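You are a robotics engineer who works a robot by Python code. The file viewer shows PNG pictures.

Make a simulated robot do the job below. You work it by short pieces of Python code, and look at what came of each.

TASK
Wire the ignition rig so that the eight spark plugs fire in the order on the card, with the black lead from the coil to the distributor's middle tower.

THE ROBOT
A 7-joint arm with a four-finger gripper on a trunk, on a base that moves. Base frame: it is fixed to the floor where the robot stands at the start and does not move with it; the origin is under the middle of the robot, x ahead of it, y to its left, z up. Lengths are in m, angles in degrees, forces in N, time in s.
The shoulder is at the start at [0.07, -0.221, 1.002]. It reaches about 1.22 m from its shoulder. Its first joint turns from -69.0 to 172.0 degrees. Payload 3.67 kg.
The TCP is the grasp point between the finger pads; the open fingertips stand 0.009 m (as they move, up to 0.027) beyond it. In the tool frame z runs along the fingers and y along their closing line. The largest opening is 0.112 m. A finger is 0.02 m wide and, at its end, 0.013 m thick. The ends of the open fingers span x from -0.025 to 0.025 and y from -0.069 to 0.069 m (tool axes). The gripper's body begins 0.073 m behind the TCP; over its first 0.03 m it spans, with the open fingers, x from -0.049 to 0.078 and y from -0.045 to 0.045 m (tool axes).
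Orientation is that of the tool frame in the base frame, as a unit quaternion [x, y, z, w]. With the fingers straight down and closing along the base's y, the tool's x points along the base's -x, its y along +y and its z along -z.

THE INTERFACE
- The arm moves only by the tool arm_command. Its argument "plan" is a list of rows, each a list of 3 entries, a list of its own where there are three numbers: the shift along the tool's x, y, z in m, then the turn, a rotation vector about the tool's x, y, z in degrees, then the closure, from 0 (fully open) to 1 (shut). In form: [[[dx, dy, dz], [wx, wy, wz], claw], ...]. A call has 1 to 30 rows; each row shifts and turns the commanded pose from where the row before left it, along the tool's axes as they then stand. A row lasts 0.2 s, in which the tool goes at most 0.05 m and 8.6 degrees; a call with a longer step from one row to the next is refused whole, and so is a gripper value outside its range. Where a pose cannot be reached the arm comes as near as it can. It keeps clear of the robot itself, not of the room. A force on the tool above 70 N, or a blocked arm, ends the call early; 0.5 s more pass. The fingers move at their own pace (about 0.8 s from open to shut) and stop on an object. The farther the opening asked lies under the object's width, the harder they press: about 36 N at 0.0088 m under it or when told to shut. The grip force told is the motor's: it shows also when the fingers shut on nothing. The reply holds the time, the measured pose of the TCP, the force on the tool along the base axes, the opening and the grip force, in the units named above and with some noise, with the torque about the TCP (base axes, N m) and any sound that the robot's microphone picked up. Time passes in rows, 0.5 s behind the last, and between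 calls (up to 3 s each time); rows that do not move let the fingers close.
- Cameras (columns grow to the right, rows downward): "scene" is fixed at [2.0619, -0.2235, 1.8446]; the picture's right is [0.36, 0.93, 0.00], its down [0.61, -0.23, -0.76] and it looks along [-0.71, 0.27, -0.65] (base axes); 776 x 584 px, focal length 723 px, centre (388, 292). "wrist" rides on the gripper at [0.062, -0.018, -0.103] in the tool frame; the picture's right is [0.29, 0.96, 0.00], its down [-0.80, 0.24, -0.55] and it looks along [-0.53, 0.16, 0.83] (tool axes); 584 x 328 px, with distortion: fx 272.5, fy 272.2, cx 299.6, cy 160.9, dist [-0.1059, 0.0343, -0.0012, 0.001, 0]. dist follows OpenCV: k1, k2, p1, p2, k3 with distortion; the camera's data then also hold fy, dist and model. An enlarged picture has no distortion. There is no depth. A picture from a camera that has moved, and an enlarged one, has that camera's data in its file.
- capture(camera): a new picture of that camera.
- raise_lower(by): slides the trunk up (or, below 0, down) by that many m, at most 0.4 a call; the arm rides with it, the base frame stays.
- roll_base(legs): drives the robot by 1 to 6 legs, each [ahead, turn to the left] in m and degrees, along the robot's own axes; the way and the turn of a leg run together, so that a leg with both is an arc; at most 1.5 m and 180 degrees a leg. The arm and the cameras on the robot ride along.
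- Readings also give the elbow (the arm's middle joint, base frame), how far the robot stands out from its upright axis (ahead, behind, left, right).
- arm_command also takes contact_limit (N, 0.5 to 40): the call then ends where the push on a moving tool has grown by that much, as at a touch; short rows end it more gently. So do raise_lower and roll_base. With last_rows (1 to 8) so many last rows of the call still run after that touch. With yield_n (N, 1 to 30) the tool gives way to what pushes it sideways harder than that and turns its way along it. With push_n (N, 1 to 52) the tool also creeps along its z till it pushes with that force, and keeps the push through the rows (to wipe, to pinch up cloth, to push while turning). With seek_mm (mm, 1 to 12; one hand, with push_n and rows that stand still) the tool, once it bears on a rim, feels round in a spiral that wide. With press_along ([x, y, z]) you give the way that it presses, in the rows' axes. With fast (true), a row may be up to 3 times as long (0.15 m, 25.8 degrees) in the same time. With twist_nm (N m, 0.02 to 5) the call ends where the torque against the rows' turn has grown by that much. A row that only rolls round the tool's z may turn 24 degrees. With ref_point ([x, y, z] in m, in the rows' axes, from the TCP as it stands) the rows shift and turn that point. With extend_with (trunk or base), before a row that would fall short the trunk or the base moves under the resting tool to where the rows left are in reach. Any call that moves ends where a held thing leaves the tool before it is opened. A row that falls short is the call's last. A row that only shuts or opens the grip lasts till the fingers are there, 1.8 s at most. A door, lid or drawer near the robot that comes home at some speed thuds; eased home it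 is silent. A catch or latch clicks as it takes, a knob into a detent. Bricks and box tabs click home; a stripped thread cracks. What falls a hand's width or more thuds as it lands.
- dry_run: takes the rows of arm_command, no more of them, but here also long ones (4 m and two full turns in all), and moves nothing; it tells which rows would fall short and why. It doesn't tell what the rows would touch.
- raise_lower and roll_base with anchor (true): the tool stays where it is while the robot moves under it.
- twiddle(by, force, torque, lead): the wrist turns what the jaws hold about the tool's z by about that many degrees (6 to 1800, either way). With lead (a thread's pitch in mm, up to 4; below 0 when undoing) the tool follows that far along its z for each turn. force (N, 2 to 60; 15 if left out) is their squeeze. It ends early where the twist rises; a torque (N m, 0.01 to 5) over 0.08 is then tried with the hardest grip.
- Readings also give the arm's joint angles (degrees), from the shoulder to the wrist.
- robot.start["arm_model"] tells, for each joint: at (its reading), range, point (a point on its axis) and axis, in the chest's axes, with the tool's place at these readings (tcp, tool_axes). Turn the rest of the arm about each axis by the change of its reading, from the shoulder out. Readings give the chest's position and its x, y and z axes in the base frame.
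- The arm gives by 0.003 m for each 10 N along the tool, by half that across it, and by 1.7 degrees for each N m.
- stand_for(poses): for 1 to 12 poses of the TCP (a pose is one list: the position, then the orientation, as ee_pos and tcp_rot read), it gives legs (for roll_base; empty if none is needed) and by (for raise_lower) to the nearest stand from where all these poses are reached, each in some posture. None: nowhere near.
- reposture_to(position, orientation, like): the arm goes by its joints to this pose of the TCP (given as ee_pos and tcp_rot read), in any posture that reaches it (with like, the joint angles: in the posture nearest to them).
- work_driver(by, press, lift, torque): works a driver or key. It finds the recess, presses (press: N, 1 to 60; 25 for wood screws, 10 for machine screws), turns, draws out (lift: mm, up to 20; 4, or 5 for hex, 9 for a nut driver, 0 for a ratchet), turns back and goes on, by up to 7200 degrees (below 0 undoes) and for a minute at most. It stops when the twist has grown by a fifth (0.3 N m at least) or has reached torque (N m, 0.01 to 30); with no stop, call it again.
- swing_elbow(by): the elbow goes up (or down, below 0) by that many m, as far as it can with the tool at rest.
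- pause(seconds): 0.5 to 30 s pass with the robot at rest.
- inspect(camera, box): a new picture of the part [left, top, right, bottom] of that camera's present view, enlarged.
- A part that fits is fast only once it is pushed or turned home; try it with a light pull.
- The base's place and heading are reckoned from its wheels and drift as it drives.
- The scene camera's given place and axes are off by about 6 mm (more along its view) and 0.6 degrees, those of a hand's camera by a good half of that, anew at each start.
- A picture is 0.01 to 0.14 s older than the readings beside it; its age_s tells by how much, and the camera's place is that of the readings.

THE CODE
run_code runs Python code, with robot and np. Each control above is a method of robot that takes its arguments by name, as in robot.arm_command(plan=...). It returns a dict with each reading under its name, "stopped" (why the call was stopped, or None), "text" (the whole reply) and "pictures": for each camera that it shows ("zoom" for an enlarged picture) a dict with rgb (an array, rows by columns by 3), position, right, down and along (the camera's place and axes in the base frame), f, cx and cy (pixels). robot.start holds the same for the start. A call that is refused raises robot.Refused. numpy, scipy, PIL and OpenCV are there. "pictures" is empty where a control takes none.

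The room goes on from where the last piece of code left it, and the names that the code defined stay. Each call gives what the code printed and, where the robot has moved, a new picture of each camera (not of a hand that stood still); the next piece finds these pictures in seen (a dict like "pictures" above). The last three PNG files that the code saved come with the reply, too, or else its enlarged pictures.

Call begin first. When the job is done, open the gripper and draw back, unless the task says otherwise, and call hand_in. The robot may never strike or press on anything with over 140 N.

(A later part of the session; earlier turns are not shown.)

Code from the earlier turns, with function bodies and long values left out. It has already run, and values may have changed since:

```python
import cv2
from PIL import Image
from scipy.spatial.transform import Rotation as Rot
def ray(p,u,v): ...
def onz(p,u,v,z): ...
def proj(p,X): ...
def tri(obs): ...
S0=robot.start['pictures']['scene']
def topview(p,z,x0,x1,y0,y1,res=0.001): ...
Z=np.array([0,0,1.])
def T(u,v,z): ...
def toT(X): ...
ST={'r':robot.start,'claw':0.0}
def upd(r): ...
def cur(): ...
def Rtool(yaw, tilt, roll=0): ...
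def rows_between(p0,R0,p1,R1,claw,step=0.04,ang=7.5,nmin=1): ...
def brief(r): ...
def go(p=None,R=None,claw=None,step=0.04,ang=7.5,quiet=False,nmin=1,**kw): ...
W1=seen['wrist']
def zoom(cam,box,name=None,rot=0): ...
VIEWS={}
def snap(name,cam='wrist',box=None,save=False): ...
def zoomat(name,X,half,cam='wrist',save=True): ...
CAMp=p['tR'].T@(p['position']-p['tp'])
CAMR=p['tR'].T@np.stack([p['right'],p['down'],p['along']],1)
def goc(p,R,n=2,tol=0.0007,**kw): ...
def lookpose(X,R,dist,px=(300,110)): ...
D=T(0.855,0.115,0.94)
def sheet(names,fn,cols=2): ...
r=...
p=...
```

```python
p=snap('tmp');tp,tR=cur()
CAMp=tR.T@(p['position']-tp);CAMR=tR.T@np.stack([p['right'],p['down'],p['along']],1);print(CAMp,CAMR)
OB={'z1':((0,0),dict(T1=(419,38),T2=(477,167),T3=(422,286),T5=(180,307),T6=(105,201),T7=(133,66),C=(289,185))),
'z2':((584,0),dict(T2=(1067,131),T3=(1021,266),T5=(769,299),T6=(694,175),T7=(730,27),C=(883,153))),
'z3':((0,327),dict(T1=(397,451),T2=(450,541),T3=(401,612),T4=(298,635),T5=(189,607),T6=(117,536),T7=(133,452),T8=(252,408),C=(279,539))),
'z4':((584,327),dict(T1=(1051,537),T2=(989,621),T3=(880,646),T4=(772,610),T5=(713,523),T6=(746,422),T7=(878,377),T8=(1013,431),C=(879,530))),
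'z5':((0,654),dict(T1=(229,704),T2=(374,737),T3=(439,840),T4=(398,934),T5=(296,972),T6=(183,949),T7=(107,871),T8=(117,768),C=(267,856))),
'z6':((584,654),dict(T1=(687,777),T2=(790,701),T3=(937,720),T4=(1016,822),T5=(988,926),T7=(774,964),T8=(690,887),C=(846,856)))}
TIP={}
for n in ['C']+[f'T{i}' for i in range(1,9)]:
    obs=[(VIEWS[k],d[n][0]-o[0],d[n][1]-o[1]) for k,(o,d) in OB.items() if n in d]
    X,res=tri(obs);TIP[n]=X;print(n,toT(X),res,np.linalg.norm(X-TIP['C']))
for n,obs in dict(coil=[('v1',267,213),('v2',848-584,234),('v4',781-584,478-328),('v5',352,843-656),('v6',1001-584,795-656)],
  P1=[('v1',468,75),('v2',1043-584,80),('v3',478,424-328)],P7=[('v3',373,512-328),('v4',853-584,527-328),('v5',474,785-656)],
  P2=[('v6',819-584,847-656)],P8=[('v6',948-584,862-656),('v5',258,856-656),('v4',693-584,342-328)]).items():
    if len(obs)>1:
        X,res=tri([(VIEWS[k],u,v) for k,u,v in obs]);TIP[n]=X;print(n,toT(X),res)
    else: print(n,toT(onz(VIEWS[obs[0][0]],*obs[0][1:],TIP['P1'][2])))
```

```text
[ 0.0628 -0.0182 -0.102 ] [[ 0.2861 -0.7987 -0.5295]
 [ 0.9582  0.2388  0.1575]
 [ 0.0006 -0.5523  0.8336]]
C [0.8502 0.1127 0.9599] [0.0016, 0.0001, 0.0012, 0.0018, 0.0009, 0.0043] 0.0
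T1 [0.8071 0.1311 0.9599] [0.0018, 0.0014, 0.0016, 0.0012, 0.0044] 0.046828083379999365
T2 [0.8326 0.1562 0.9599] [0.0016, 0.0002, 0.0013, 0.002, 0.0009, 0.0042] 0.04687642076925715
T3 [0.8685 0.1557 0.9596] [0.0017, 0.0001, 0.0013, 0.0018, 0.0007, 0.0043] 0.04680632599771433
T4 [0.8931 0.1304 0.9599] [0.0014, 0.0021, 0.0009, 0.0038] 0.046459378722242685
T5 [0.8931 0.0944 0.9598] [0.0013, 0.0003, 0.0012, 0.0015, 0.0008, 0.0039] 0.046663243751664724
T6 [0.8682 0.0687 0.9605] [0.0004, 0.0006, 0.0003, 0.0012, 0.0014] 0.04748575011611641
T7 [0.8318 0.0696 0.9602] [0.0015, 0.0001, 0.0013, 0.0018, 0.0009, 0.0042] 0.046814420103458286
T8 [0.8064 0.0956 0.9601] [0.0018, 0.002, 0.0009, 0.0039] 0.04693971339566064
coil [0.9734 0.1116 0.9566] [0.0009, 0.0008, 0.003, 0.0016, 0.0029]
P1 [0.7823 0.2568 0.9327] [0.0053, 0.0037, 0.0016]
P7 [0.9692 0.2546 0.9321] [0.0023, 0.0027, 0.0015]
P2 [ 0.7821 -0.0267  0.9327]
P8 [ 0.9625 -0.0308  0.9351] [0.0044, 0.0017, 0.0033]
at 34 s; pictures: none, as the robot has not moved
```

```python
def settle(s=0.5): return upd(robot.pause(seconds=s))
def goc(p,R,n=2,tol=0.0006,quiet=False,**kw):
    p=np.array(p,float)
    r=go(p,R,quiet=True,**kw)
    if r['stopped']: return r
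    r=settle(0.7)
    for i in range(n):
        p1,R1=cur()
        if np.linalg.norm(p1-p)<tol and np.degrees(Rot.from_matrix(R.T@R1).magnitude())<0.3: break
        r=go(p,R,quiet=True)
        if r['stopped']: break
        r=settle(0.5)
    p1,R1=cur()
    if not quiet: brief(r);print('   err mm',(p1-p)*1000,'deg',round(np.degrees(Rot.from_matrix(R.T@R1).magnitude()),2))
    return r
for i in range(4):
    TIP[f'P{2*i+1}']=T(0.7823+0.0623*i,0.2568-0.0007*i,0.9325)
    TIP[f'P{2*i+2}']=T(0.779+0.0623*i,-0.028-0.0007*i,0.9325)
# free part of the wrist picture (fingers open)
FREE=np.array([(5,5),(579,5),(579,185),(505,185),(430,120),(370,180),(385,260),(215,245),(160,200),(185,130),(185,45),(5,65)],np.float32)
CAL=[]
def calshots(tag):
    p=snap('c'+tag);out=[]
    for n,X in TIP.items():
        if (X-p['position'])@p['along']<0.05: continue
        c=(X-p['position']);
        if np.hypot(c@p['right'],c@p['down'])/(c@p['along'])>1.3: continue
        u,v=proj(p,X)
        if cv2.pointPolygonTest(FREE,(float(u),float(v)),True)<6: continue
        z=dict(zoom('wrist',[np.clip(u-49,0,486),np.clip(v-27,0,273),np.clip(u-49,0,486)+98,np.clip(v-27,0,273)+55]));z['tp'],z['tR']=cur()
        CAL.append((tag,n,z));out.append(n)
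    print(tag,out)
plan=[(D,Rtool(-100,0),0.27),(D,Rtool(-50,-10),0.27),(D,Rtool(0,-20),0.3),(D,Rtool(0,10),0.3),(D,Rtool(60,0),0.28),(D,Rtool(100,-10),0.28),
 (T(0.87,0.255,0.93),Rtool(90,0),0.27),(T(0.87,0.255,0.93),Rtool(0,-15),0.27),(T(0.87,0.255,0.93),Rtool(-80,0),0.27),(T(0.87,-0.03,0.93),Rtool(-90,0),0.27),(T(0.87,-0.03,0.93),Rtool(0,-20),0.3),(T(0.87,-0.03,0.93),Rtool(70,-20),0.33)]
for i,(X,R,dist) in enumerate(plan):
    p=lookpose(X,R,dist)
    d=robot.dry_run(plan=rows_between(*cur(),p,R,0))['text']
    if 'every row' not in d: print(i,d);continue
    print(toT(p));goc(p,R,n=1);settle(1.0);calshots(str(i))
```

```text
[0.8496 0.1545 1.0867]
t 36.4 T [0.8501 0.1533 1.0861] F [0.4, -0.1, 0.9] op 0.1119 gf 0.0 q [156.5, 18.3, 31.8, 116.3, -33.0, -56.4, 146.9] stop None
   err mm [ 0.9448 -0.8108 -0.5865] deg 0.11
0 ['C', 'T1', 'T2', 'T3', 'T4', 'T5', 'T6', 'T7', 'T8', 'P8', 'P2', 'P4', 'P6']
[0.838  0.1163 1.091 ]
t 41.2 T [0.8386 0.1161 1.0914] F [0.7, 0.0, 0.1] op 0.1119 gf 0.1 q [148.2, 35.6, 42.4, 116.4, -39.9, -66.6, 101.1] stop None
   err mm [0.5686 0.0604 0.3542] deg 0.33
1 ['C', 'T1', 'T2', 'T3', 'T4', 'T5', 'T6', 'T7', 'T8', 'coil', 'P7', 'P3', 'P4', 'P5', 'P6']
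[0.8684 0.0995 1.1206]
t 45.6 T [0.8677 0.1004 1.1194] F [-0.7, -0.1, -0.2] op 0.1119 gf 0.0 q [136.8, 35.7, 53.6, 104.3, -39.3, -90.1, 52.5] stop None
   err mm [-1.0795  0.58   -1.2065] deg 0.51
2 ['C', 'T1', 'T2', 'T3', 'T4', 'T5', 'T6', 'T7', 'T8', 'coil', 'P1']
[0.7763 0.0995 1.1031]
t 50.9 T [0.7739 0.0992 1.1012] F [0.2, 0.5, 0.6] op 0.1119 gf 0.1 q [151.0, 42.8, 51.5, 131.0, -61.6, -69.3, 72.4] stop None
   err mm [-2.1348 -1.2176 -1.9334] deg 0.3
3 ['C', 'T1', 'T2', 'T3', 'T4', 'T5', 'T6', 'T7', 'T8', 'coil', 'P1']
[0.8457 0.0723 1.0959]
t 55.8 T [0.8466 0.0712 1.0946] F [-0.1, 1.3, -0.2] op 0.1119 gf 0.1 q [137.5, 45.7, 58.9, 118.6, -59.6, -81.0, 3.3] stop None
   err mm [ 1.2782 -0.571  -1.2956] deg 0.19
4 ['C', 'T1', 'T2', 'T3', 'T4', 'T5', 'T6', 'T7', 'T8', 'P7', 'P3', 'P5']
[0.8705 0.1036 1.1008]
t 60.3 T [0.8713 0.105  1.1006] F [-0.2, -0.1, -1.2] op 0.1119 gf 0.1 q [133.0, 38.5, 63.7, 114.5, -64.4, -88.6, -31.9] stop None
   err mm [ 0.1165  1.586  -0.1631] deg 0.39
5 ['C', 'T1', 'T2', 'T3', 'T4', 'T5', 'T6', 'T7', 'T8', 'P1', 'P3', 'P5']
[0.8822 0.2171 1.0767]
t 64.0 T [0.883  0.2169 1.0753] F [0.5, 0.6, 0.1] op 0.1119 gf 0.0 q [127.8, 30.4, 66.8, 109.7, -59.9, -78.6, -18.9] stop None
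   err mm [ 0.805   0.1403 -1.3865] deg 0.32
6 ['T2', 'P1', 'P7', 'P3', 'P5']
[0.8713 0.2428 1.0815]
t 69.9 T [0.8703 0.2444 1.0804] F [-0.1, -0.2, 0.0] op 0.1119 gf 0.0 q [136.3, 20.4, 52.2, 102.4, -35.3, -76.3, 57.0] stop None
   err mm [-1.5989  1.0297 -1.1073] deg 0.2
7 ['T2', 'P1', 'P7', 'P3', 'P5']
[0.8514 0.2902 1.0767]
t 75.6 T [0.8521 0.2896 1.0768] F [0.5, -0.1, 0.4] op 0.1119 gf 0.1 q [155.1, 2.7, 35.3, 109.7, -20.7, -52.5, 126.6] stop None
   err mm [ 0.8538 -0.3036  0.1135] deg 0.37
8 ['C', 'T1', 'T2', 'T3', 'T4', 'T5', 'T8', 'coil', 'P1', 'P7', 'P3', 'P5']
[0.8578 0.0079 1.0767]
t 80.4 T [0.8568 0.0079 1.0773] F [0.2, 0.3, 0.7] op 0.1119 gf 0.1 q [163.6, 21.4, 13.7, 118.7, -30.1, -53.2, 119.5] stop None
   err mm [-0.956  -0.441   0.6135] deg 0.63
9 ['P8', 'P2', 'P4', 'P6']
[ 0.8834 -0.0455  1.1106]
t 86.1 T [ 0.8845 -0.0459  1.1109] F [-0.8, 0.4, 0.1] op 0.1119 gf 0.0 q [147.6, 40.1, 34.0, 103.0, -39.2, -89.9, 35.8] stop None
   err mm [1.0799 0.0607 0.2935] deg 0.42
10 ['T1', 'T2', 'T6', 'T7', 'T8', 'P1', 'P8', 'P2', 'P3', 'P4', 'P6']
[ 0.892  -0.0248  1.1404]
t 91.1 T [ 0.8911 -0.0238  1.14  ] F [-0.5, -0.1, 0.1] op 0.1119 gf 0.0 q [144.4, 39.4, 47.0, 107.6, -59.3, -96.7, -19.4] stop None
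   err mm [-1.2027  0.5663 -0.3973] deg 0.21
11 ['C', 'T1', 'T4', 'T5', 'T6', 'T7', 'T8', 'coil', 'P8', 'P2', 'P4', 'P6']
at 92 s; pictures: scene, wrist, 279_zoom.png, 280_zoom.png, 281_zoom.png
```

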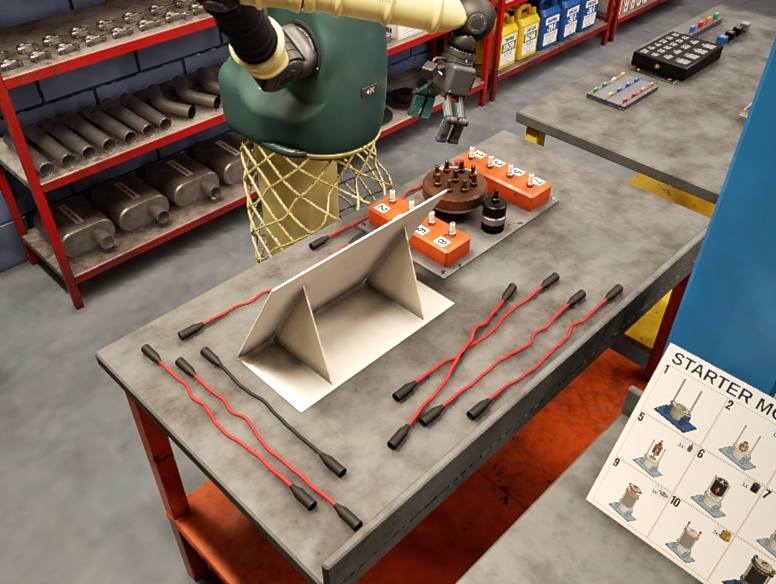

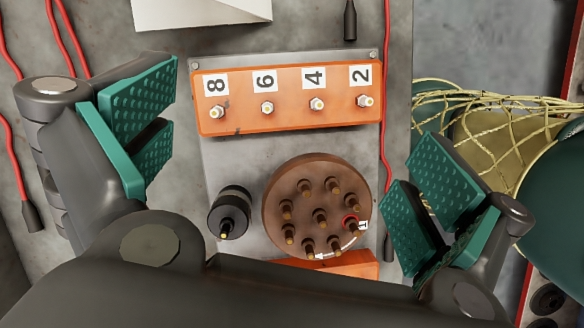

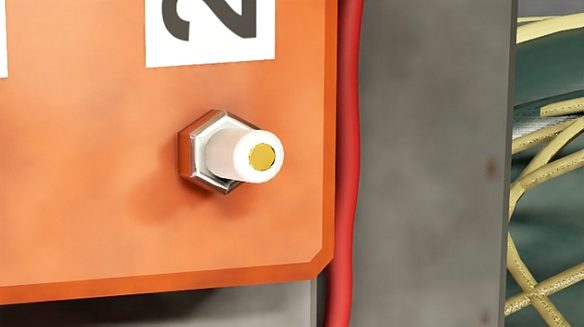

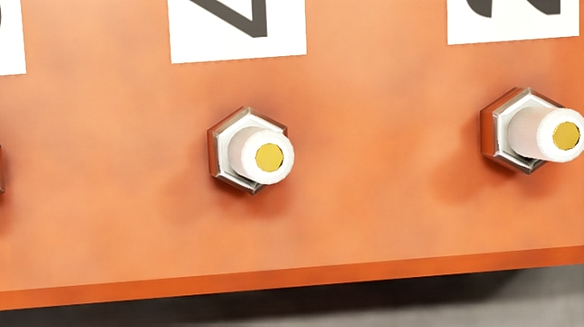

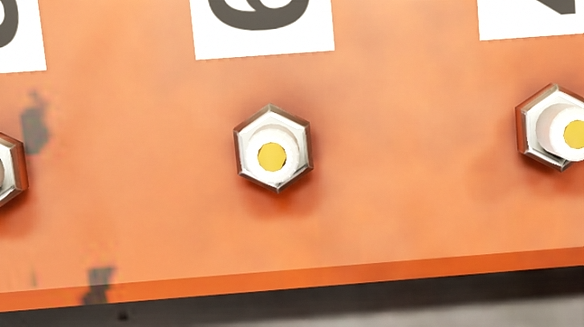

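```python
def findtip(z,X):
    rgb=z['rgb'];hsv=cv2.cvtColor(rgb,cv2.COLOR_RGB2HSV)
    u,v=proj(z,X);rexp=z['f']*0.003/((X-z['position'])@z['along'])
    m=((hsv[...,0]>=19)&(hsv[...,0]<=36)&(hsv[...,1]>45)&(hsv[...,2]>110)).astype(np.uint8)
    m=cv2.morphologyEx(m,cv2.MORPH_OPEN,np.ones((5,5),np.uint8))
    cs,_=cv2.findContours(m,cv2.RETR_EXTERNAL,cv2.CHAIN_APPROX_NONE);best=None
    for c in cs:
        if len(c)<20: continue
        (x,y),(a,b),an=cv2.fitEllipse(c);A=cv2.contourArea(c)
        if A<0.9*np.pi*a*b/4 or not(0.6*rexp<max(a,b)/2<1.4*rexp): continue
        d=np.hypot(x-u,y-v)
        if d<3*rexp and(best is None or d<best[2]): best=(x,y,d,max(a,b)/2/rexp*0.003)
    return best
DET=[];th=[]
for tag,n,z in CAL:
    b=findtip(z,TIP[n])
    if b: DET.append((tag,n,z,b[0],b[1],b[3]))
print(len(DET),len(CAL),np.median([d[5] for d in DET]))
from collections import Counter
print(Counter(d[1] for d in DET),Counter(d[0] for d in DET))
from scipy.optimize import least_squares
names=list(TIP)
def camfix(p,h):
    # returns the picture's data with corrected mount h=(dpos in cam axes, drot in cam axes)
    M=np.stack([p['right'],p['down'],p['along']],1);q=dict(p)
    q['position']=p['position']+M@h[:3];M=M@Rot.from_rotvec(h[3:6]).as_matrix()
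    q['right'],q['down'],q['along']=M.T;return q
def resid(x):
    h=x[:6];P=x[6:].reshape(-1,3);o=[]
    for tag,n,z,u,v,_ in DET:
        q=camfix(z,h);c=P[names.index(n)]-q['position'];dz=c@q['along']
        o+=[(c@q['right']-dz*(u-z['cx'])/z['f'])*1000,(c@q['down']-dz*(v-z['cy'])/z['f'])*1000]
    return np.array(o+list(h[:3]/0.004*0.3)+list(h[3:]/0.006*0.3))
x0=np.r_[np.zeros(6),np.array([TIP[n] for n in names]).ravel()]
s=least_squares(resid,x0,loss='soft_l1',f_scale=0.5,x_scale=0.001)
print(s.x[:3]*1000,np.degrees(s.x[3:6]),np.std(resid(s.x)))
rr=resid(s.x)[:-6].reshape(-1,2)
for t in sorted(set(d[0] for d in DET),key=int):
    k=[i for i,d in enumerate(DET) if d[0]==t];print(t,rr[k].mean(0),rr[k].std(0))
for i,n in enumerate(names): print(n,toT(s.x[6+3*i:9+3*i]))
```

```text
81 123 0.002917007586091327
Counter({'T4': 7, 'T5': 6, 'T2': 6, 'C': 5, 'T1': 5, 'T8': 5, 'coil': 5, 'P7': 5, 'P5': 5, 'P8': 4, 'T3': 4, 'P3': 4, 'T6': 4, 'T7': 4, 'P2': 3, 'P4': 3, 'P6': 3, 'P1': 3}) Counter({'1': 12, '3': 11, '8': 10, '2': 9, '4': 9, '5': 8, '10': 6, '11': 6, '0': 4, '7': 3, '6': 2, '9': 1})
[ 2.4526  2.7147 -3.2952] [ 0.1204  0.12   -0.1801] 0.45300546410825987
0 [ 0.6784 -0.3313] [0.3558 0.2656]
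1 [ 0.1715 -0.1556] [0.2403 0.3133]
2 [-0.4861  1.0737] [0.2317 0.2453]
3 [-0.1455  0.2284] [0.2877 0.155 ]
4 [-0.1838 -0.0191] [0.1483 0.151 ]
5 [ 0.5596 -0.0036] [0.128  0.0978]
6 [ 0.1609 -0.2728] [0.2617 0.1705]
7 [0.2317 0.7719] [0.1608 0.27  ]
8 [-0.503  -0.3264] [0.1412 0.2473]
9 [-0.4504  0.224 ] [0. 0.]
10 [ 0.3157 -0.2999] [0.2653 0.1647]
11 [ 0.2424 -0.0924] [0.2349 0.1938]
C [0.8508 0.1147 0.9631]
T1 [0.8074 0.1326 0.9632]
T2 [0.8328 0.1582 0.9631]
T3 [0.8688 0.1579 0.9632]
T4 [0.8942 0.1326 0.963 ]
T5 [0.894  0.0967 0.9631]
T6 [0.8684 0.0715 0.9625]
T7 [0.8324 0.0716 0.9626]
T8 [0.8073 0.0968 0.9631]
coil [0.9735 0.1142 0.9628]
P1 [0.7828 0.2597 0.938 ]
P7 [0.969  0.2589 0.9379]
P8 [ 0.9682 -0.0307  0.9396]
P2 [ 0.7827 -0.0303  0.9392]
P3 [0.8454 0.2597 0.9375]
P4 [ 0.8441 -0.0301  0.939 ]
P5 [0.9073 0.2597 0.9368]
P6 [ 0.9059 -0.0303  0.939 ]
at 92 s; pictures: none, as the robot has not moved
```

```python
HC=s.x[:6].copy()
for i,n in enumerate(names): TIP[n]=s.x[6+3*i:9+3*i].copy()
A=[]
for t in range(12):
    p=VIEWS['c%d'%t];a=p['tR'].T@(p['position']-p['tp']);M=p['tR'].T@np.stack([p['right'],p['down'],p['along']],1);A.append((a,M))
    print(t,a*1000,np.degrees(Rot.from_matrix(M@CAMR.T).as_rotvec()), (p['position']-p['tp']-p['tR']@np.array([0.062,-0.018,-0.103]))*1000)
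AM=robot.start['arm_model']
Q0=np.array(AM['at']);AX=np.array(AM['axis']);AX/=np.linalg.norm(AX,axis=1)[:,None];PT=np.array(AM['point']);TC0=np.array(AM['tcp']);TR0=np.array(AM['tool_axes']).T;RNG=np.array(AM['range'])
def rodr(a,t):
    K=np.array([[0,-a[2],a[1]],[a[2],0,-a[0]],[-a[1],a[0],0]]);return np.eye(3)+np.sin(t)*K+(1-np.cos(t))*K@K
def chest(r=None):
    r=r or ST['r'];return np.array(r['chest position']),np.array(r['chest axes']).T
def fk(q,ch=None,full=False):
    cp,cR=ch or chest();R=cR.copy();t=cp.copy();ps=[];ax=[]
    for i in range(7):
        ps.append(R@PT[i]+t);ax.append(R@AX[i])
        Ri=rodr(AX[i],np.radians(q[i]-Q0[i]));t=t+R@(PT[i]-Ri@PT[i]);R=R@Ri
    if full: return R@TC0+t,R@TR0,np.array(ps),np.array(ax)
    return R@TC0+t,R@TR0
r=ST['r'];a,b=fk(r['joint angles']);print(a-cur()[0],np.degrees(Rot.from_matrix(b@cur()[1].T).as_rotvec()))
print(toT(fk(r['joint angles'],full=True)[2]))
```

```text
0 [  62.7043  -18.7715 -106.4782] [-0.023  -0.1753  0.0406] [-0.9159  0.4878  3.4803]
1 [  60.703   -18.3405 -102.6473] [-0.1335 -0.1083 -0.086 ] [ 0.9516 -0.8281 -0.5757]
2 [  63.2729  -18.4288 -104.2743] [-0.1135 -0.0339 -0.0689] [-0.5164 -0.7065  1.6316]
3 [  59.1308  -16.8803 -104.3994] [-0.0202 -0.0827 -0.1832] [1.9051 2.072  1.8767]
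4 [  60.0719  -17.7547 -103.6   ] [-0.0577 -0.2044 -0.0954] [-0.0588  1.9428  0.6   ]
5 [  61.776  -18.654 -103.372] [-0.1054 -0.019  -0.2881] [0.38   0.6015 0.3316]
6 [  60.6332  -19.5721 -103.6125] [-0.1899 -0.175  -0.1662] [0.8642 1.8983 0.6036]
7 [  61.8007  -18.653  -102.4337] [-0.1494 -0.2351 -0.0877] [ 0.3085 -0.5782 -0.5978]
8 [  61.8403  -17.9006 -103.5755] [-0.0823 -0.1811 -0.1334] [ 0.1704 -0.0767  0.576 ]
9 [  61.0864  -17.0705 -102.9636] [-0.1099 -0.134  -0.1681] [ 1.2193 -0.4599 -0.0429]
10 [  62.0185  -19.0579 -104.5098] [-0.0594 -0.1128 -0.1551] [ 0.9008 -0.7525  1.4217]
11 [  61.5063  -18.9695 -103.491 ] [-0.0526 -0.0525  0.0018] [0.9186 0.7042 0.2919]
[ 0.0008 -0.0007  0.0012] [ 0.0246 -0.1043 -0.112 ]
[[ 0.3146  0.0851  1.102 ]
 [ 0.3176 -0.0001  1.1021]
 [ 0.391  -0.0967  1.2001]
 [ 0.592  -0.3002  1.4281]
 [ 0.7133 -0.1997  1.4177]
 [ 0.9172  0.0459  1.3495]
 [ 0.9108  0.0283  1.2978]]
at 92 s; pictures: none, as the robot has not moved
```

```python
CAMp=np.array([0.0617,-0.0182,-0.1033]);CAMR=Rot.from_matrix([m for a,m in A]).mean().as_matrix();print(CAMR)
LOG=[]
def pose_from(p):
    M=np.stack([p['right'],p['down'],p['along']],1);R=Rot.from_matrix(M@CAMR.T).as_matrix()
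    return p['position']-R@CAMp,R
def upd(r):
    if 'ee_pos' in r:
        ST['r']=r
        p=r['pictures'].get('wrist') if r.get('pictures') else None
        if p is None: p=robot.capture(camera='wrist')['pictures']['wrist']
        ST['pic']=p;ST['pose']=pose_from(p)
        LOG.append((np.array(r['ee_pos']),Rot.from_quat(r['tcp_rot']).as_matrix(),ST['pose'],r['joint angles'],chest(r)))
    return r
def cur(): return ST['pose'][0].copy(),ST['pose'][1].copy()
def brief(r):
    print('t',r['t'],'T',toT(cur()[0]),'F',r['ft_force'],'op',r['opening'],'gf',r['grip_force'],'q',r['joint angles'],'stop',r['stopped'], [l for l in r['text'].split('\n') if 'sound' in l or 'hear' in l or 'click' in l or 'thud' in l])
def snap(name,cam='wrist',box=None,save=False):
    if box is None: p=robot.capture(camera=cam)['pictures'][cam]
    else: p=zoom(cam,box)
    p=dict(p);p['tp'],p['tR']=cur()
    if cam=='wrist': p=camfix(p,HC)
    VIEWS[name]=p
    if save: Image.fromarray(p['rgb']).save(name+'.png')
    return p
settle()
BD=T(0.72,-0.21,0.85)
R=Rtool(0,-15);p=lookpose(BD,R,0.3);print(toT(p))
r=go(p,R);print(list(r['pictures']))
for i in range(3): settle(0.5);print((cur()[0]-p)*1000,(np.array(ST['r']['ee_pos'])-p)*1000)
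for j in range(3):
    go(p,R)
    for i in range(2): settle(0.5);print((cur()[0]-p)*1000,(np.array(ST['r']['ee_pos'])-p)*1000)
```

```text
[[ 0.288  -0.797  -0.531 ]
 [ 0.9576  0.2395  0.1599]
 [-0.0003 -0.5545  0.8322]]
[ 0.7156 -0.2262  1.0299]
t 95.3 T [ 0.7151 -0.2265  1.0284] F [-0.2, -0.3, -0.4] op 0.1119 gf 0.0 q [169.6, 80.9, 23.3, 125.3, -65.4, -106.2, 42.5] stop None []
   err mm [-0.2865 -0.53   -1.5113] deg 0.38
[]
[ 1.4862 -0.6329 -3.1709] [ 1.7081 -1.7583 -3.2398]
[ 1.2514 -0.1787 -2.8701] [ 1.5081 -1.3583 -2.8398]
[ 1.3464 -0.2675 -2.9681] [ 1.5081 -1.3583 -2.9398]
t 97.4 T [ 0.7154 -0.2258  1.0307] F [-0.3, -0.2, -0.1] op 0.1119 gf 0.0 q [168.4, 81.3, 24.8, 125.2, -65.6, -106.7, 42.4] stop None []
   err mm [-0.3161  0.2113  0.7536] deg 0.26
[-0.4951  0.068   1.0726] [ 0.0081 -0.7583  0.0602]
[-0.4873  0.0684  1.0743] [ 0.1081 -0.8583  0.0602]
t 99.1 T [ 0.7172 -0.2273  1.0306] F [1.1, 0.1, 0.3] op 0.1119 gf 0.0 q [166.0, 81.5, 27.3, 124.7, -65.2, -107.6, 42.6] stop None []
   err mm [ 1.9558 -0.3889  0.6382] deg 0.36
[ 1.6377 -0.2189  0.5271] [ 0.5081 -0.9583 -0.7398]
[ 1.6315 -0.2201  0.5256] [ 0.5081 -0.8583 -0.7398]
t 100.7 T [ 0.7172 -0.2281  1.0303] F [-0.2, -0.4, -1.0] op 0.1119 gf 0.1 q [163.9, 82.9, 29.9, 125.3, -66.3, -108.1, 43.0] stop None []
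   err mm [ 2.2721 -1.0977  0.3291] deg 0.21
[ 2.2247 -0.9851  0.523 ] [ 0.3081 -1.0583  0.1602]
[ 2.2247 -0.9851  0.523 ] [ 0.3081 -1.0583  0.1602]
at 102 s; pictures: scene, wrist
```

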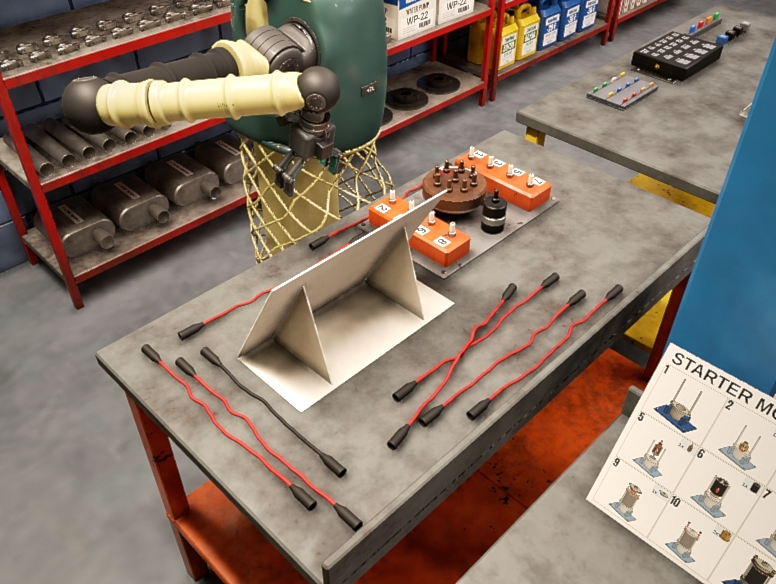

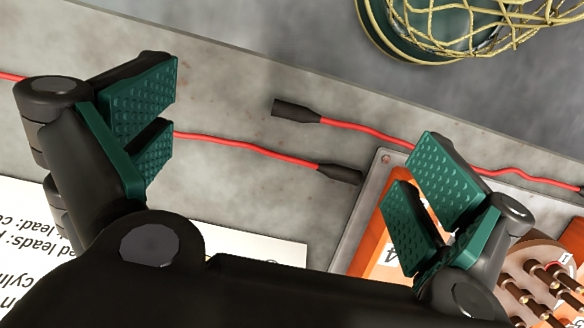

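```python
print(ST['r']['text'])
snap('b0');snap('b0z','wrist',[250,85,348,140]);snap('b0y','wrist',[290,145,388,200])
R=Rtool(60,0);p=lookpose(T(0.74,-0.17,0.85),R,0.28);print(toT(p))
go(p,R);settle(1);snap('b1');zoomat('b1z',T(0.715,-0.225,0.85),60,save=False);zoomat('b1y',T(0.78,-0.14,0.85),60,save=False)
sheet(['b0z','b0y','b1z','b1y'],'b.png')
```

```text
t: 101.7
ee_pos: [0.7456, 0.0873, 1.0301]
tcp_rot: [-0.209, 0.969, -0.027, -0.126]
ft_force: [-0.5, -0.1, -0.1]
mean force: [0.05, -0.17, 0.19]
wrist_torque: [0.03, 0.05, 0.01]
opening: 0.1119
grip_force: 0.0
joint angles: [164.0, 82.8, 29.9, 125.2, -66.2, -108.1, 43.0]
elbow: [0.564, -0.3064, 1.1766]
trunk travel left (down, up): [-0.551, 0.289]
robot x, y, heading: [0.1251, 0.2982, 26.0]
stands out: [0.579, 0.28, 0.3, 0.824]
chest position: [0.1292, 0.2985, 1.1061]
chest axes: [[0.8968, 0.4424, -0.0001], [-0.4424, 0.8968, 0.0007], [0.0004, -0.0006, 1.0]]
[ 0.7304 -0.2144  1.0043]
t 104.0 T [ 0.7288 -0.2121  1.0032] F [0.0, -0.1, 0.4] op 0.1119 gf 0.0 q [154.0, 89.7, 42.3, 131.6, -78.8, -102.1, -15.3] stop None []
   err mm [-2.4383  1.5089 -1.0801] deg 0.32
at 105 s; pictures: scene, wrist, b.png
```

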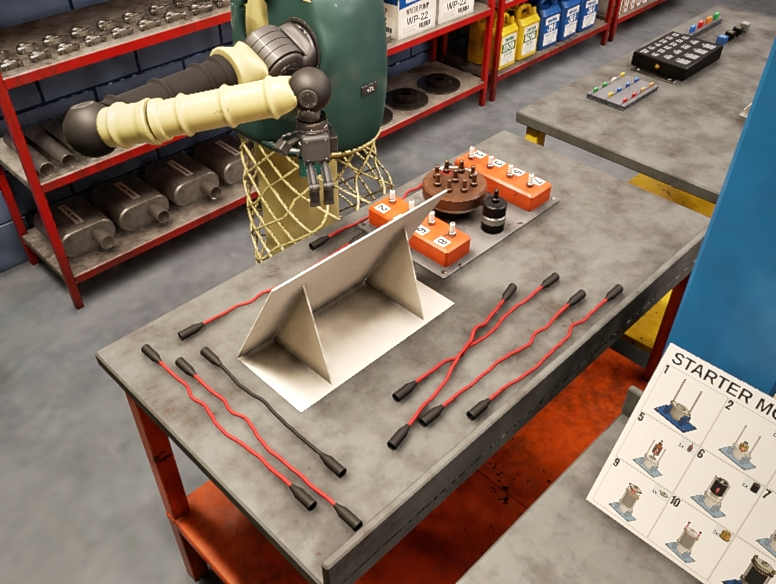

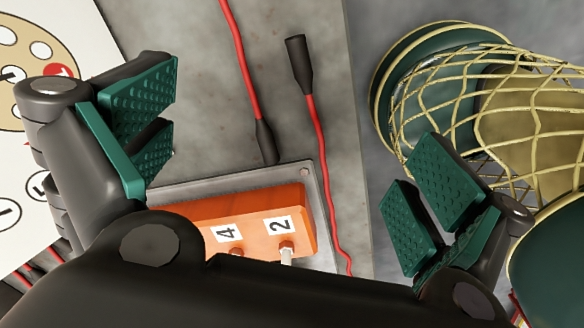

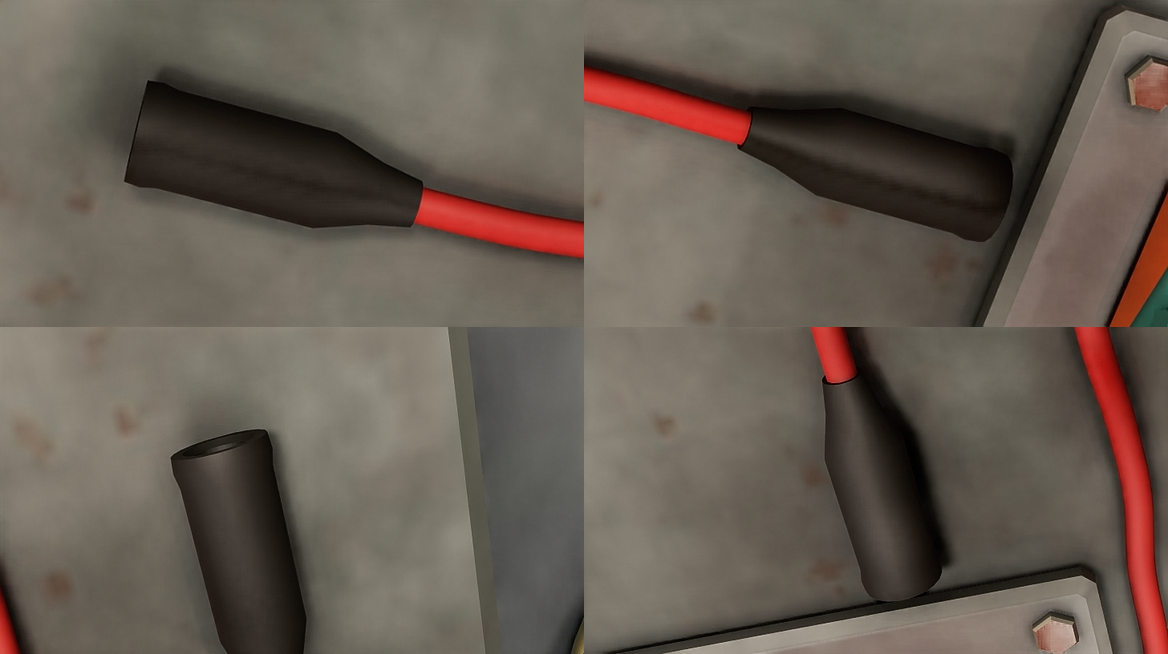

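```python
Vw=VIEWS
mouth,res=tri([(Vw['b0z'],136.5,131),(Vw['b1z'],220,445-327)]);print(toT(mouth),res)
neck,res=tri([(Vw['b0z'],419,204),(Vw['b1'],308,94)]);print(toT(neck),res,np.linalg.norm(neck-mouth))
z=mouth[2]
def dd(p,a,b,z): return np.linalg.norm(onz(p,*a,z)-onz(p,*b,z))
p=Vw['b0z'];print('len',dd(p,(136.5,131),(419,204),z),'lip',dd(p,(148,81),(125,182),z),'body',dd(p,(339,133),(313,227),z),'cyl len',dd(p,(136.5,131),(326,180),z),'neck',dd(p,(423,182),(414,226),z),'cable',dd(p,(480,203),(472,238),z-0.003))
n2,res=tri([(Vw['b0y'],745-584,128),(Vw['b1y'],839-584,379-327)]);print(toT(n2),res)
# rig heights from z3/z4 views and scene
sc=zoom('scene',[410,150,520,232]);VIEWS['sc_rig']=sc
cz=[(t,n,z) for t,n,z in CAL if (t,n) in [('3','C'),('3','P1'),('8','P3'),('0','P4')]]
sheet([c[2]['rgb'] for c in cz],'s.png');print([c[:2] for c in cz])
# card corners: scene + first wrist views
print(toT(tri([(S0,272,290),(W1,172,133)])[0]),toT(tri([(S0,441,192),(W1,347,177)])[0]))
Image.fromarray(sc['rgb']).save('sc.png')
```

```text
[ 0.7238 -0.2392  0.8722] [0.0006, 0.0006]
[ 0.7235 -0.187   0.8666] [0.0005, 0.0005] 0.05251042529672227
len 0.05101972045681046 lip 0.017713304526602188 body 0.016997653195126968 cyl len 0.033904131754495984 neck 0.007920627073944989 cable 0.006442026796006797
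[ 0.775  -0.1746  0.8689] [0.0005, 0.0005]
[('0', 'P4'), ('3', 'C'), ('3', 'P1'), ('8', 'P3')]
[ 1.0443 -0.56    1.104 ] [ 1.0391 -0.1516  1.1019]
at 105 s; pictures: s.png, sc.png
```

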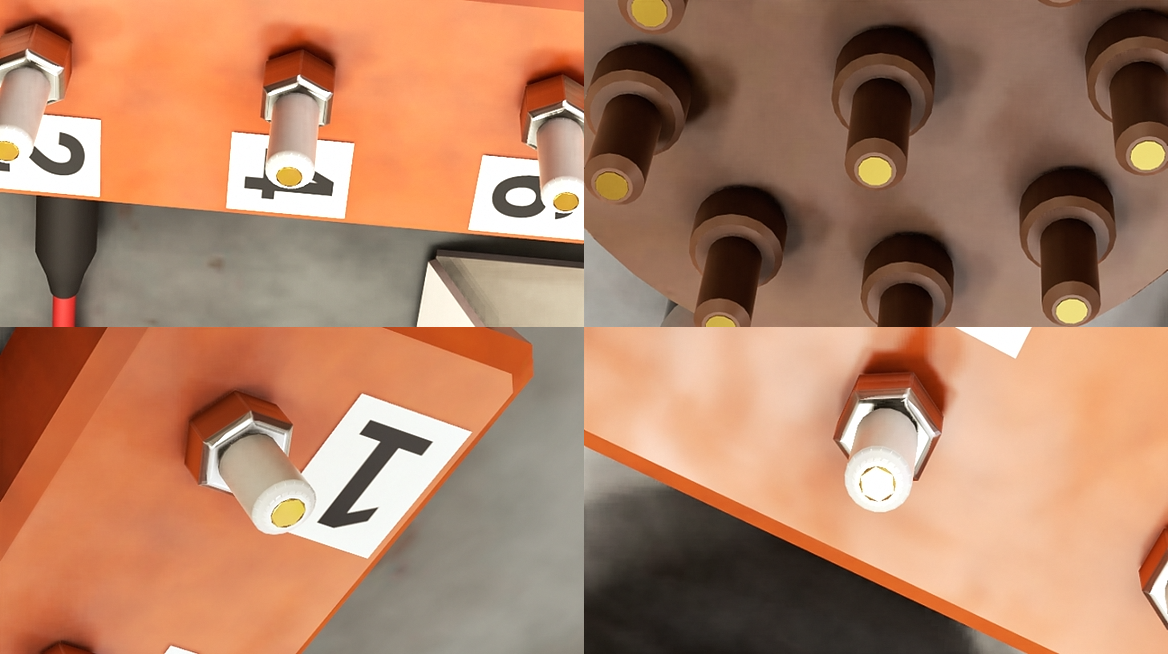

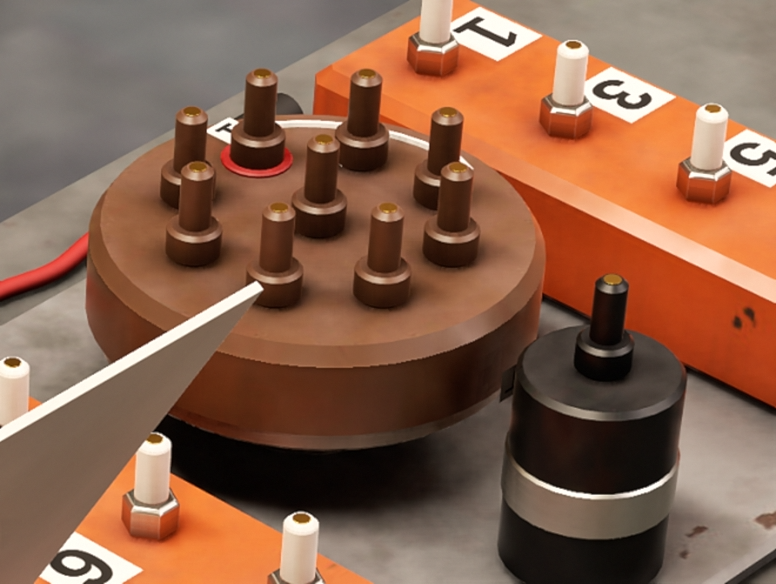

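```python
go(T(0.74,-0.15,1.1),Rtool(0,0))
R=Rtool(-90,10);p=lookpose(T(0.74,-0.2,0.85),R,0.33);print(toT(p))
go(p,R);settle(1);snap('b2');zoomat('b2z',T(0.74,-0.2,0.85),70,save=True)
SC=[]
for n,X in TIP.items():
    u,v=proj(S0,X);z=zoom('scene',[u-65,v-49,u+65,v+49]);SC.append((n,z))
Image.fromarray(SC[0][1]['rgb']).save('s1.png')
z=zoom('scene',[365,135,560,282]);VIEWS['scr']=z;Image.fromarray(z['rgb']).save('s2.png')
print({n:proj(SC[0][1],X).round() for n,X in TIP.items()})
```

```text
t 107.2 T [ 0.7396 -0.149   1.1003] F [0.6, -0.7, 0.6] op 0.1119 gf 0.1 q [157.2, 75.8, 46.6, 128.9, -65.3, -99.2, 51.3] stop None []
   err mm [-0.7572  0.8041  0.2926] deg 0.35
[ 0.7204 -0.1041  1.0365]
t 110.2 T [ 0.7186 -0.1047  1.0351] F [0.2, 0.0, -0.1] op 0.1119 gf 0.0 q [153.3, 68.1, 42.1, 137.4, -72.0, -93.1, 150.9] stop None []
   err mm [-1.4044 -1.2524 -1.3591] deg 0.26
{'C': array([389., 297.]), 'T1': array([336., 242.]), 'T2': array([426., 241.]), 'T3': array([494., 274.]), 'T4': array([503., 321.]), 'T5': array([443., 355.]), 'T6': array([351., 356.]), 'T7': array([282., 322.]), 'T8': array([277., 274.]), 'coil': array([633., 416.]), 'P1': array([487., 165.]), 'P7': array([843., 327.]), 'P8': array([369., 616.]), 'P2': array([  9., 424.]), 'P3': array([602., 219.]), 'P4': array([124., 485.]), 'P5': array([721., 274.]), 'P6': array([243., 550.])}
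at 111 s; pictures: scene, wrist, b2z.png, s1.png, s2.png
```

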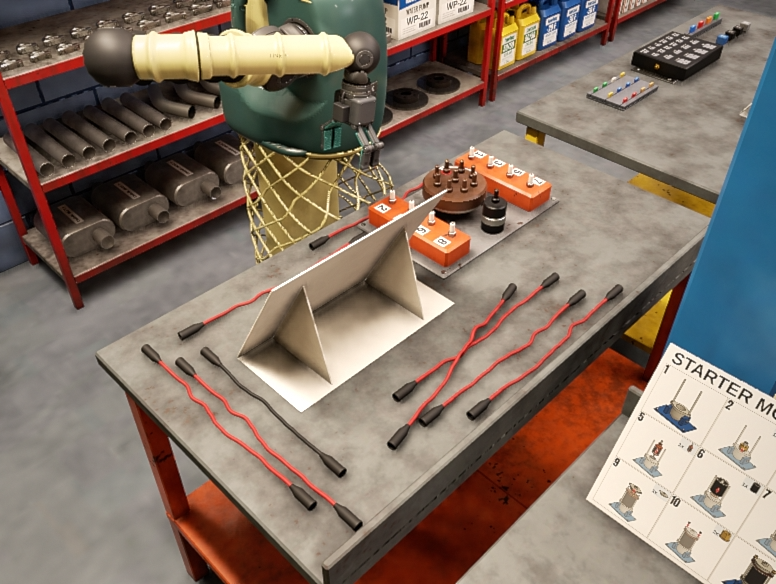

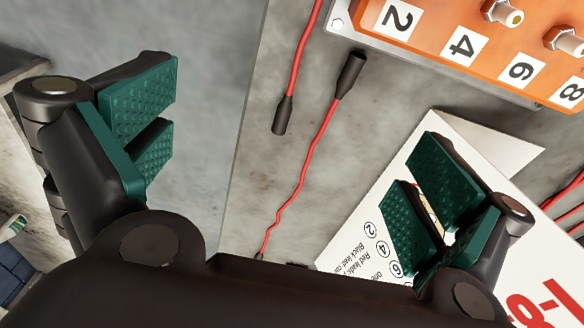

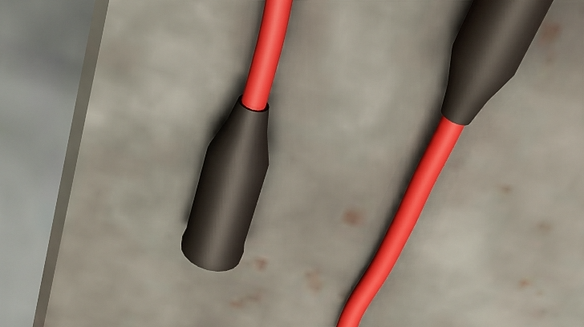

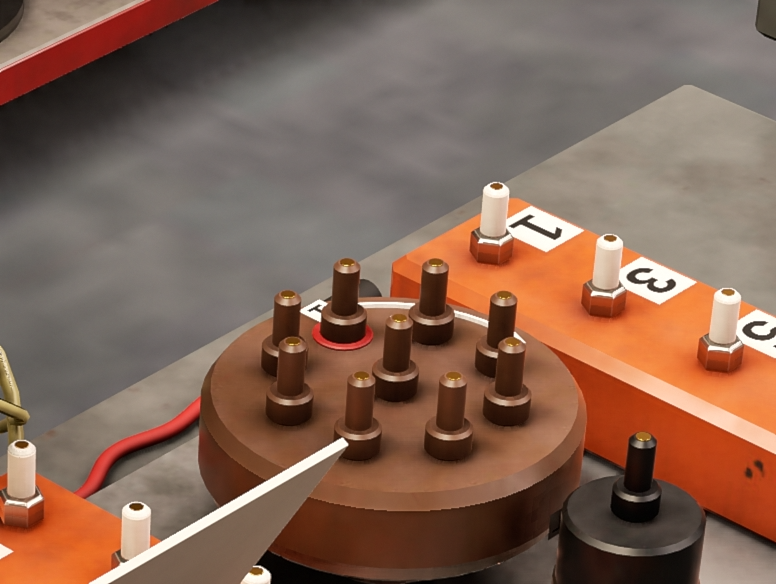

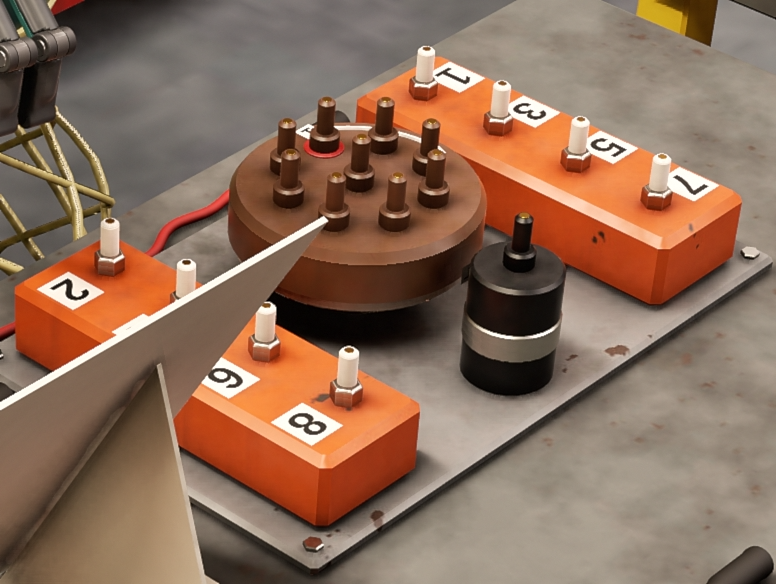

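```python
z1=SC[0][1];z2=VIEWS['scr']
SOB=[(z1,TIP[n],uv) for n,uv in dict(C=(399,319),T1=(346.5,263),T2=(435,263),T3=(503.5,295),T4=(512,342),T5=(453,376.5),T6=(361.5,377),T7=(292.5,342),T8=(287.5,295),coil=(643,437),P1=(497,186),P3=(610.5,238),P5=(728.5,291.5),P2=(22,444),P4=(136.5,506),P6=(256,570)).items()]
SOB+=[(z2,TIP['P7'],(660,156)),(z2,TIP['P8'],(349,349))]
def fitscene():
    def f(h):
        o=[]
        for z,X,uv in SOB: o+=list((proj(camfix(z,h),X)-uv)/z['f']*1700)
        return np.array(o+list(h[:3]/0.008*0.5)+list(h[3:]/0.008*0.5))
    s=least_squares(f,np.zeros(6),x_scale=0.001);print(s.x[:3]*1000,np.degrees(s.x[3:]),np.abs(f(s.x)[:-6]).max(),f(s.x)[:-6].std());return s.x
HS=fitscene()
neck,res=tri([(Vw['b0z'],419,204),(Vw['b1'],308,94),(Vw['b2z'],254,103)]);print(toT(neck),res)
n2,res=tri([(Vw['b0y'],745-584,128),(Vw['b1y'],839-584,379-327),(Vw['b2z'],456,117)]);print(toT(n2),res)
z=neck[2]
p=Vw['b0z'];print('len',dd(p,(136.5,131),(419,204),z),'lip',dd(p,(148,81),(125,182),z),'body',dd(p,(339,133),(313,227),z),'cyl len',dd(p,(136.5,131),(326,180),z),'neck',dd(p,(423,182),(414,226),z),'cable',dd(p,(480,203),(472,238),z-0.003))
q=camfix(z1,HS)
for dz in (0.018,0.02,0.022,0.024,0.026,0.03,0.032,0.034): print(dz,proj(q,TIP['T5']-Z*dz),proj(q,TIP['P3']-Z*dz))
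print('mm/px',((TIP['T5']-q['position'])@q['along'])/q['f']*1000)
```

```text
[ -5.3012  -6.9871 -13.0469] [-0.0246 -0.0062  0.0539] 1.000451911463187 0.2875081504801975
[ 0.725  -0.183   0.8524] [0.0012, 0.0015, 0.0006]
[ 0.78   -0.1691  0.8524] [0.0015, 0.0016, 0.0006]
len 0.05464683357745884 lip 0.01897258542197405 body 0.018206056737370323 cyl len 0.03631445701754841 neck 0.00848372326746468 cable 0.006895117645633144
0.018 [449.9234 415.2148] [606.4694 276.1266]
0.02 [449.5785 419.5581] [606.0377 280.2585]
0.022 [449.2341 423.8947] [605.6066 284.3846]
0.024 [448.8902 428.2247] [605.1761 288.5047]
0.026 [448.5468 432.548 ] [604.7463 292.6191]
0.03 [447.8617 441.1749] [603.8884 300.8302]
0.032 [447.5199 445.4785] [603.4603 304.9271]
0.034 [447.1787 449.7755] [603.0329 309.0181]
mm/px 0.39086029321066595
at 111 s; pictures: none, as the robot has not moved
```

```python
def snap(name,cam='wrist',box=None,save=False):
    if box is None: p=robot.capture(camera=cam)['pictures'][cam]
    else: p=zoom(cam,box)
    p=dict(p);p['tp'],p['tR']=cur()
    p=camfix(p,HC if cam=='wrist' else HS)
    VIEWS[name]=p
    if save: Image.fromarray(p['rgb']).save(name+'.png')
    return p
SCN=camfix(S0,HS)
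def zoomat(name,X,half,cam='wrist',save=True):
    p=SCN if cam=='scene' else camfix(ST['pic'],HC)
    u,v=proj(p,X);H,W=p['rgb'].shape[:2];hh=half*H/W
    u=np.clip(u,half,W-half);v=np.clip(v,hh,H-hh)
    return snap(name,cam,[u-half,v-hh,u+half,v+hh],save)
def grid(p,plane,off,r1,r2,fn,step=0.01):
    im=np.ascontiguousarray(p['rgb']).copy();tp,tR=p['tp'],p['tR']
    for a in np.arange(r1[0],r1[1]+1e-6,step):
        for b in np.arange(r2[0],r2[1]+1e-6,step):
            X=np.array([a,off,b]) if plane=='xz' else np.array([off,a,b])
            u,v=proj(p,tp+tR@X);big=abs(a)<1e-6 or abs(b)<1e-6
            cv2.circle(im,(int(round(u)),int(round(v))),2 if big else 1,(255,255,0) if big else (255,0,255),-1)
    Image.fromarray(im).save(fn)
go(T(0.8,-0.1,1.25),Rtool(0,0),claw=1-0.018/0.112)
P=T(0.95,-0.25,1.22)
al=P-SCN['position'];al/=np.linalg.norm(al);rt=np.cross(al,Z);rt/=np.linalg.norm(rt);dn=np.cross(al,rt)
Ra=np.stack([al,np.cross(dn,al),dn],1)
print(robot.dry_run(plan=rows_between(*cur(),P,Ra,0))['text'])
go(P,Ra);settle(1)
p=zoomat('g1',P-dn*0.05,90,'scene',save=False);grid(p,'yz',-0.025,(-0.07,0.07),(-0.14,0.03),'g1.png')
Rb=Ra@Rot.from_euler('z',90,degrees=True).as_matrix()
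print(robot.dry_run(plan=rows_between(*cur(),P,Rb,0))['text'])
go(P,Rb);settle(1)
p=zoomat('g2',P-dn*0.08,110,'scene',save=False);grid(p,'xz',0,(-0.07,0.09),(-0.2,0.03),'g2.png');print(Rb.T@al)
```

```text
t 114.3 T [ 0.8024 -0.1007  1.2509] F [-0.2, -0.1, -0.2] op 0.0175 gf 0.1 q [150.8, 61.5, 60.9, 112.8, -55.2, -103.8, 50.4] stop None []
   err mm [2.4681 0.3604 0.8927] deg 0.19
every row is in reach
t 116.2 T [ 0.948  -0.251   1.2187] F [0.1, -0.1, 0.8] op 0.0175 gf 0.1 q [150.3, 62.8, 50.6, 106.1, -90.5, -95.0, 79.0] stop None []
   err mm [-1.3761 -1.7385 -1.3034] deg 0.54
every row is in reach
t 119.9 T [ 0.9488 -0.2489  1.2207] F [0.2, 0.8, 0.0] op 0.0175 gf 0.0 q [150.0, 62.8, 51.2, 106.4, -91.0, -95.0, 169.0] stop None []
   err mm [-1.5215  0.5521  0.7206] deg 0.31
[ 0. -1. -0.]
at 121 s; pictures: scene, wrist, g1.png, g2.png
```

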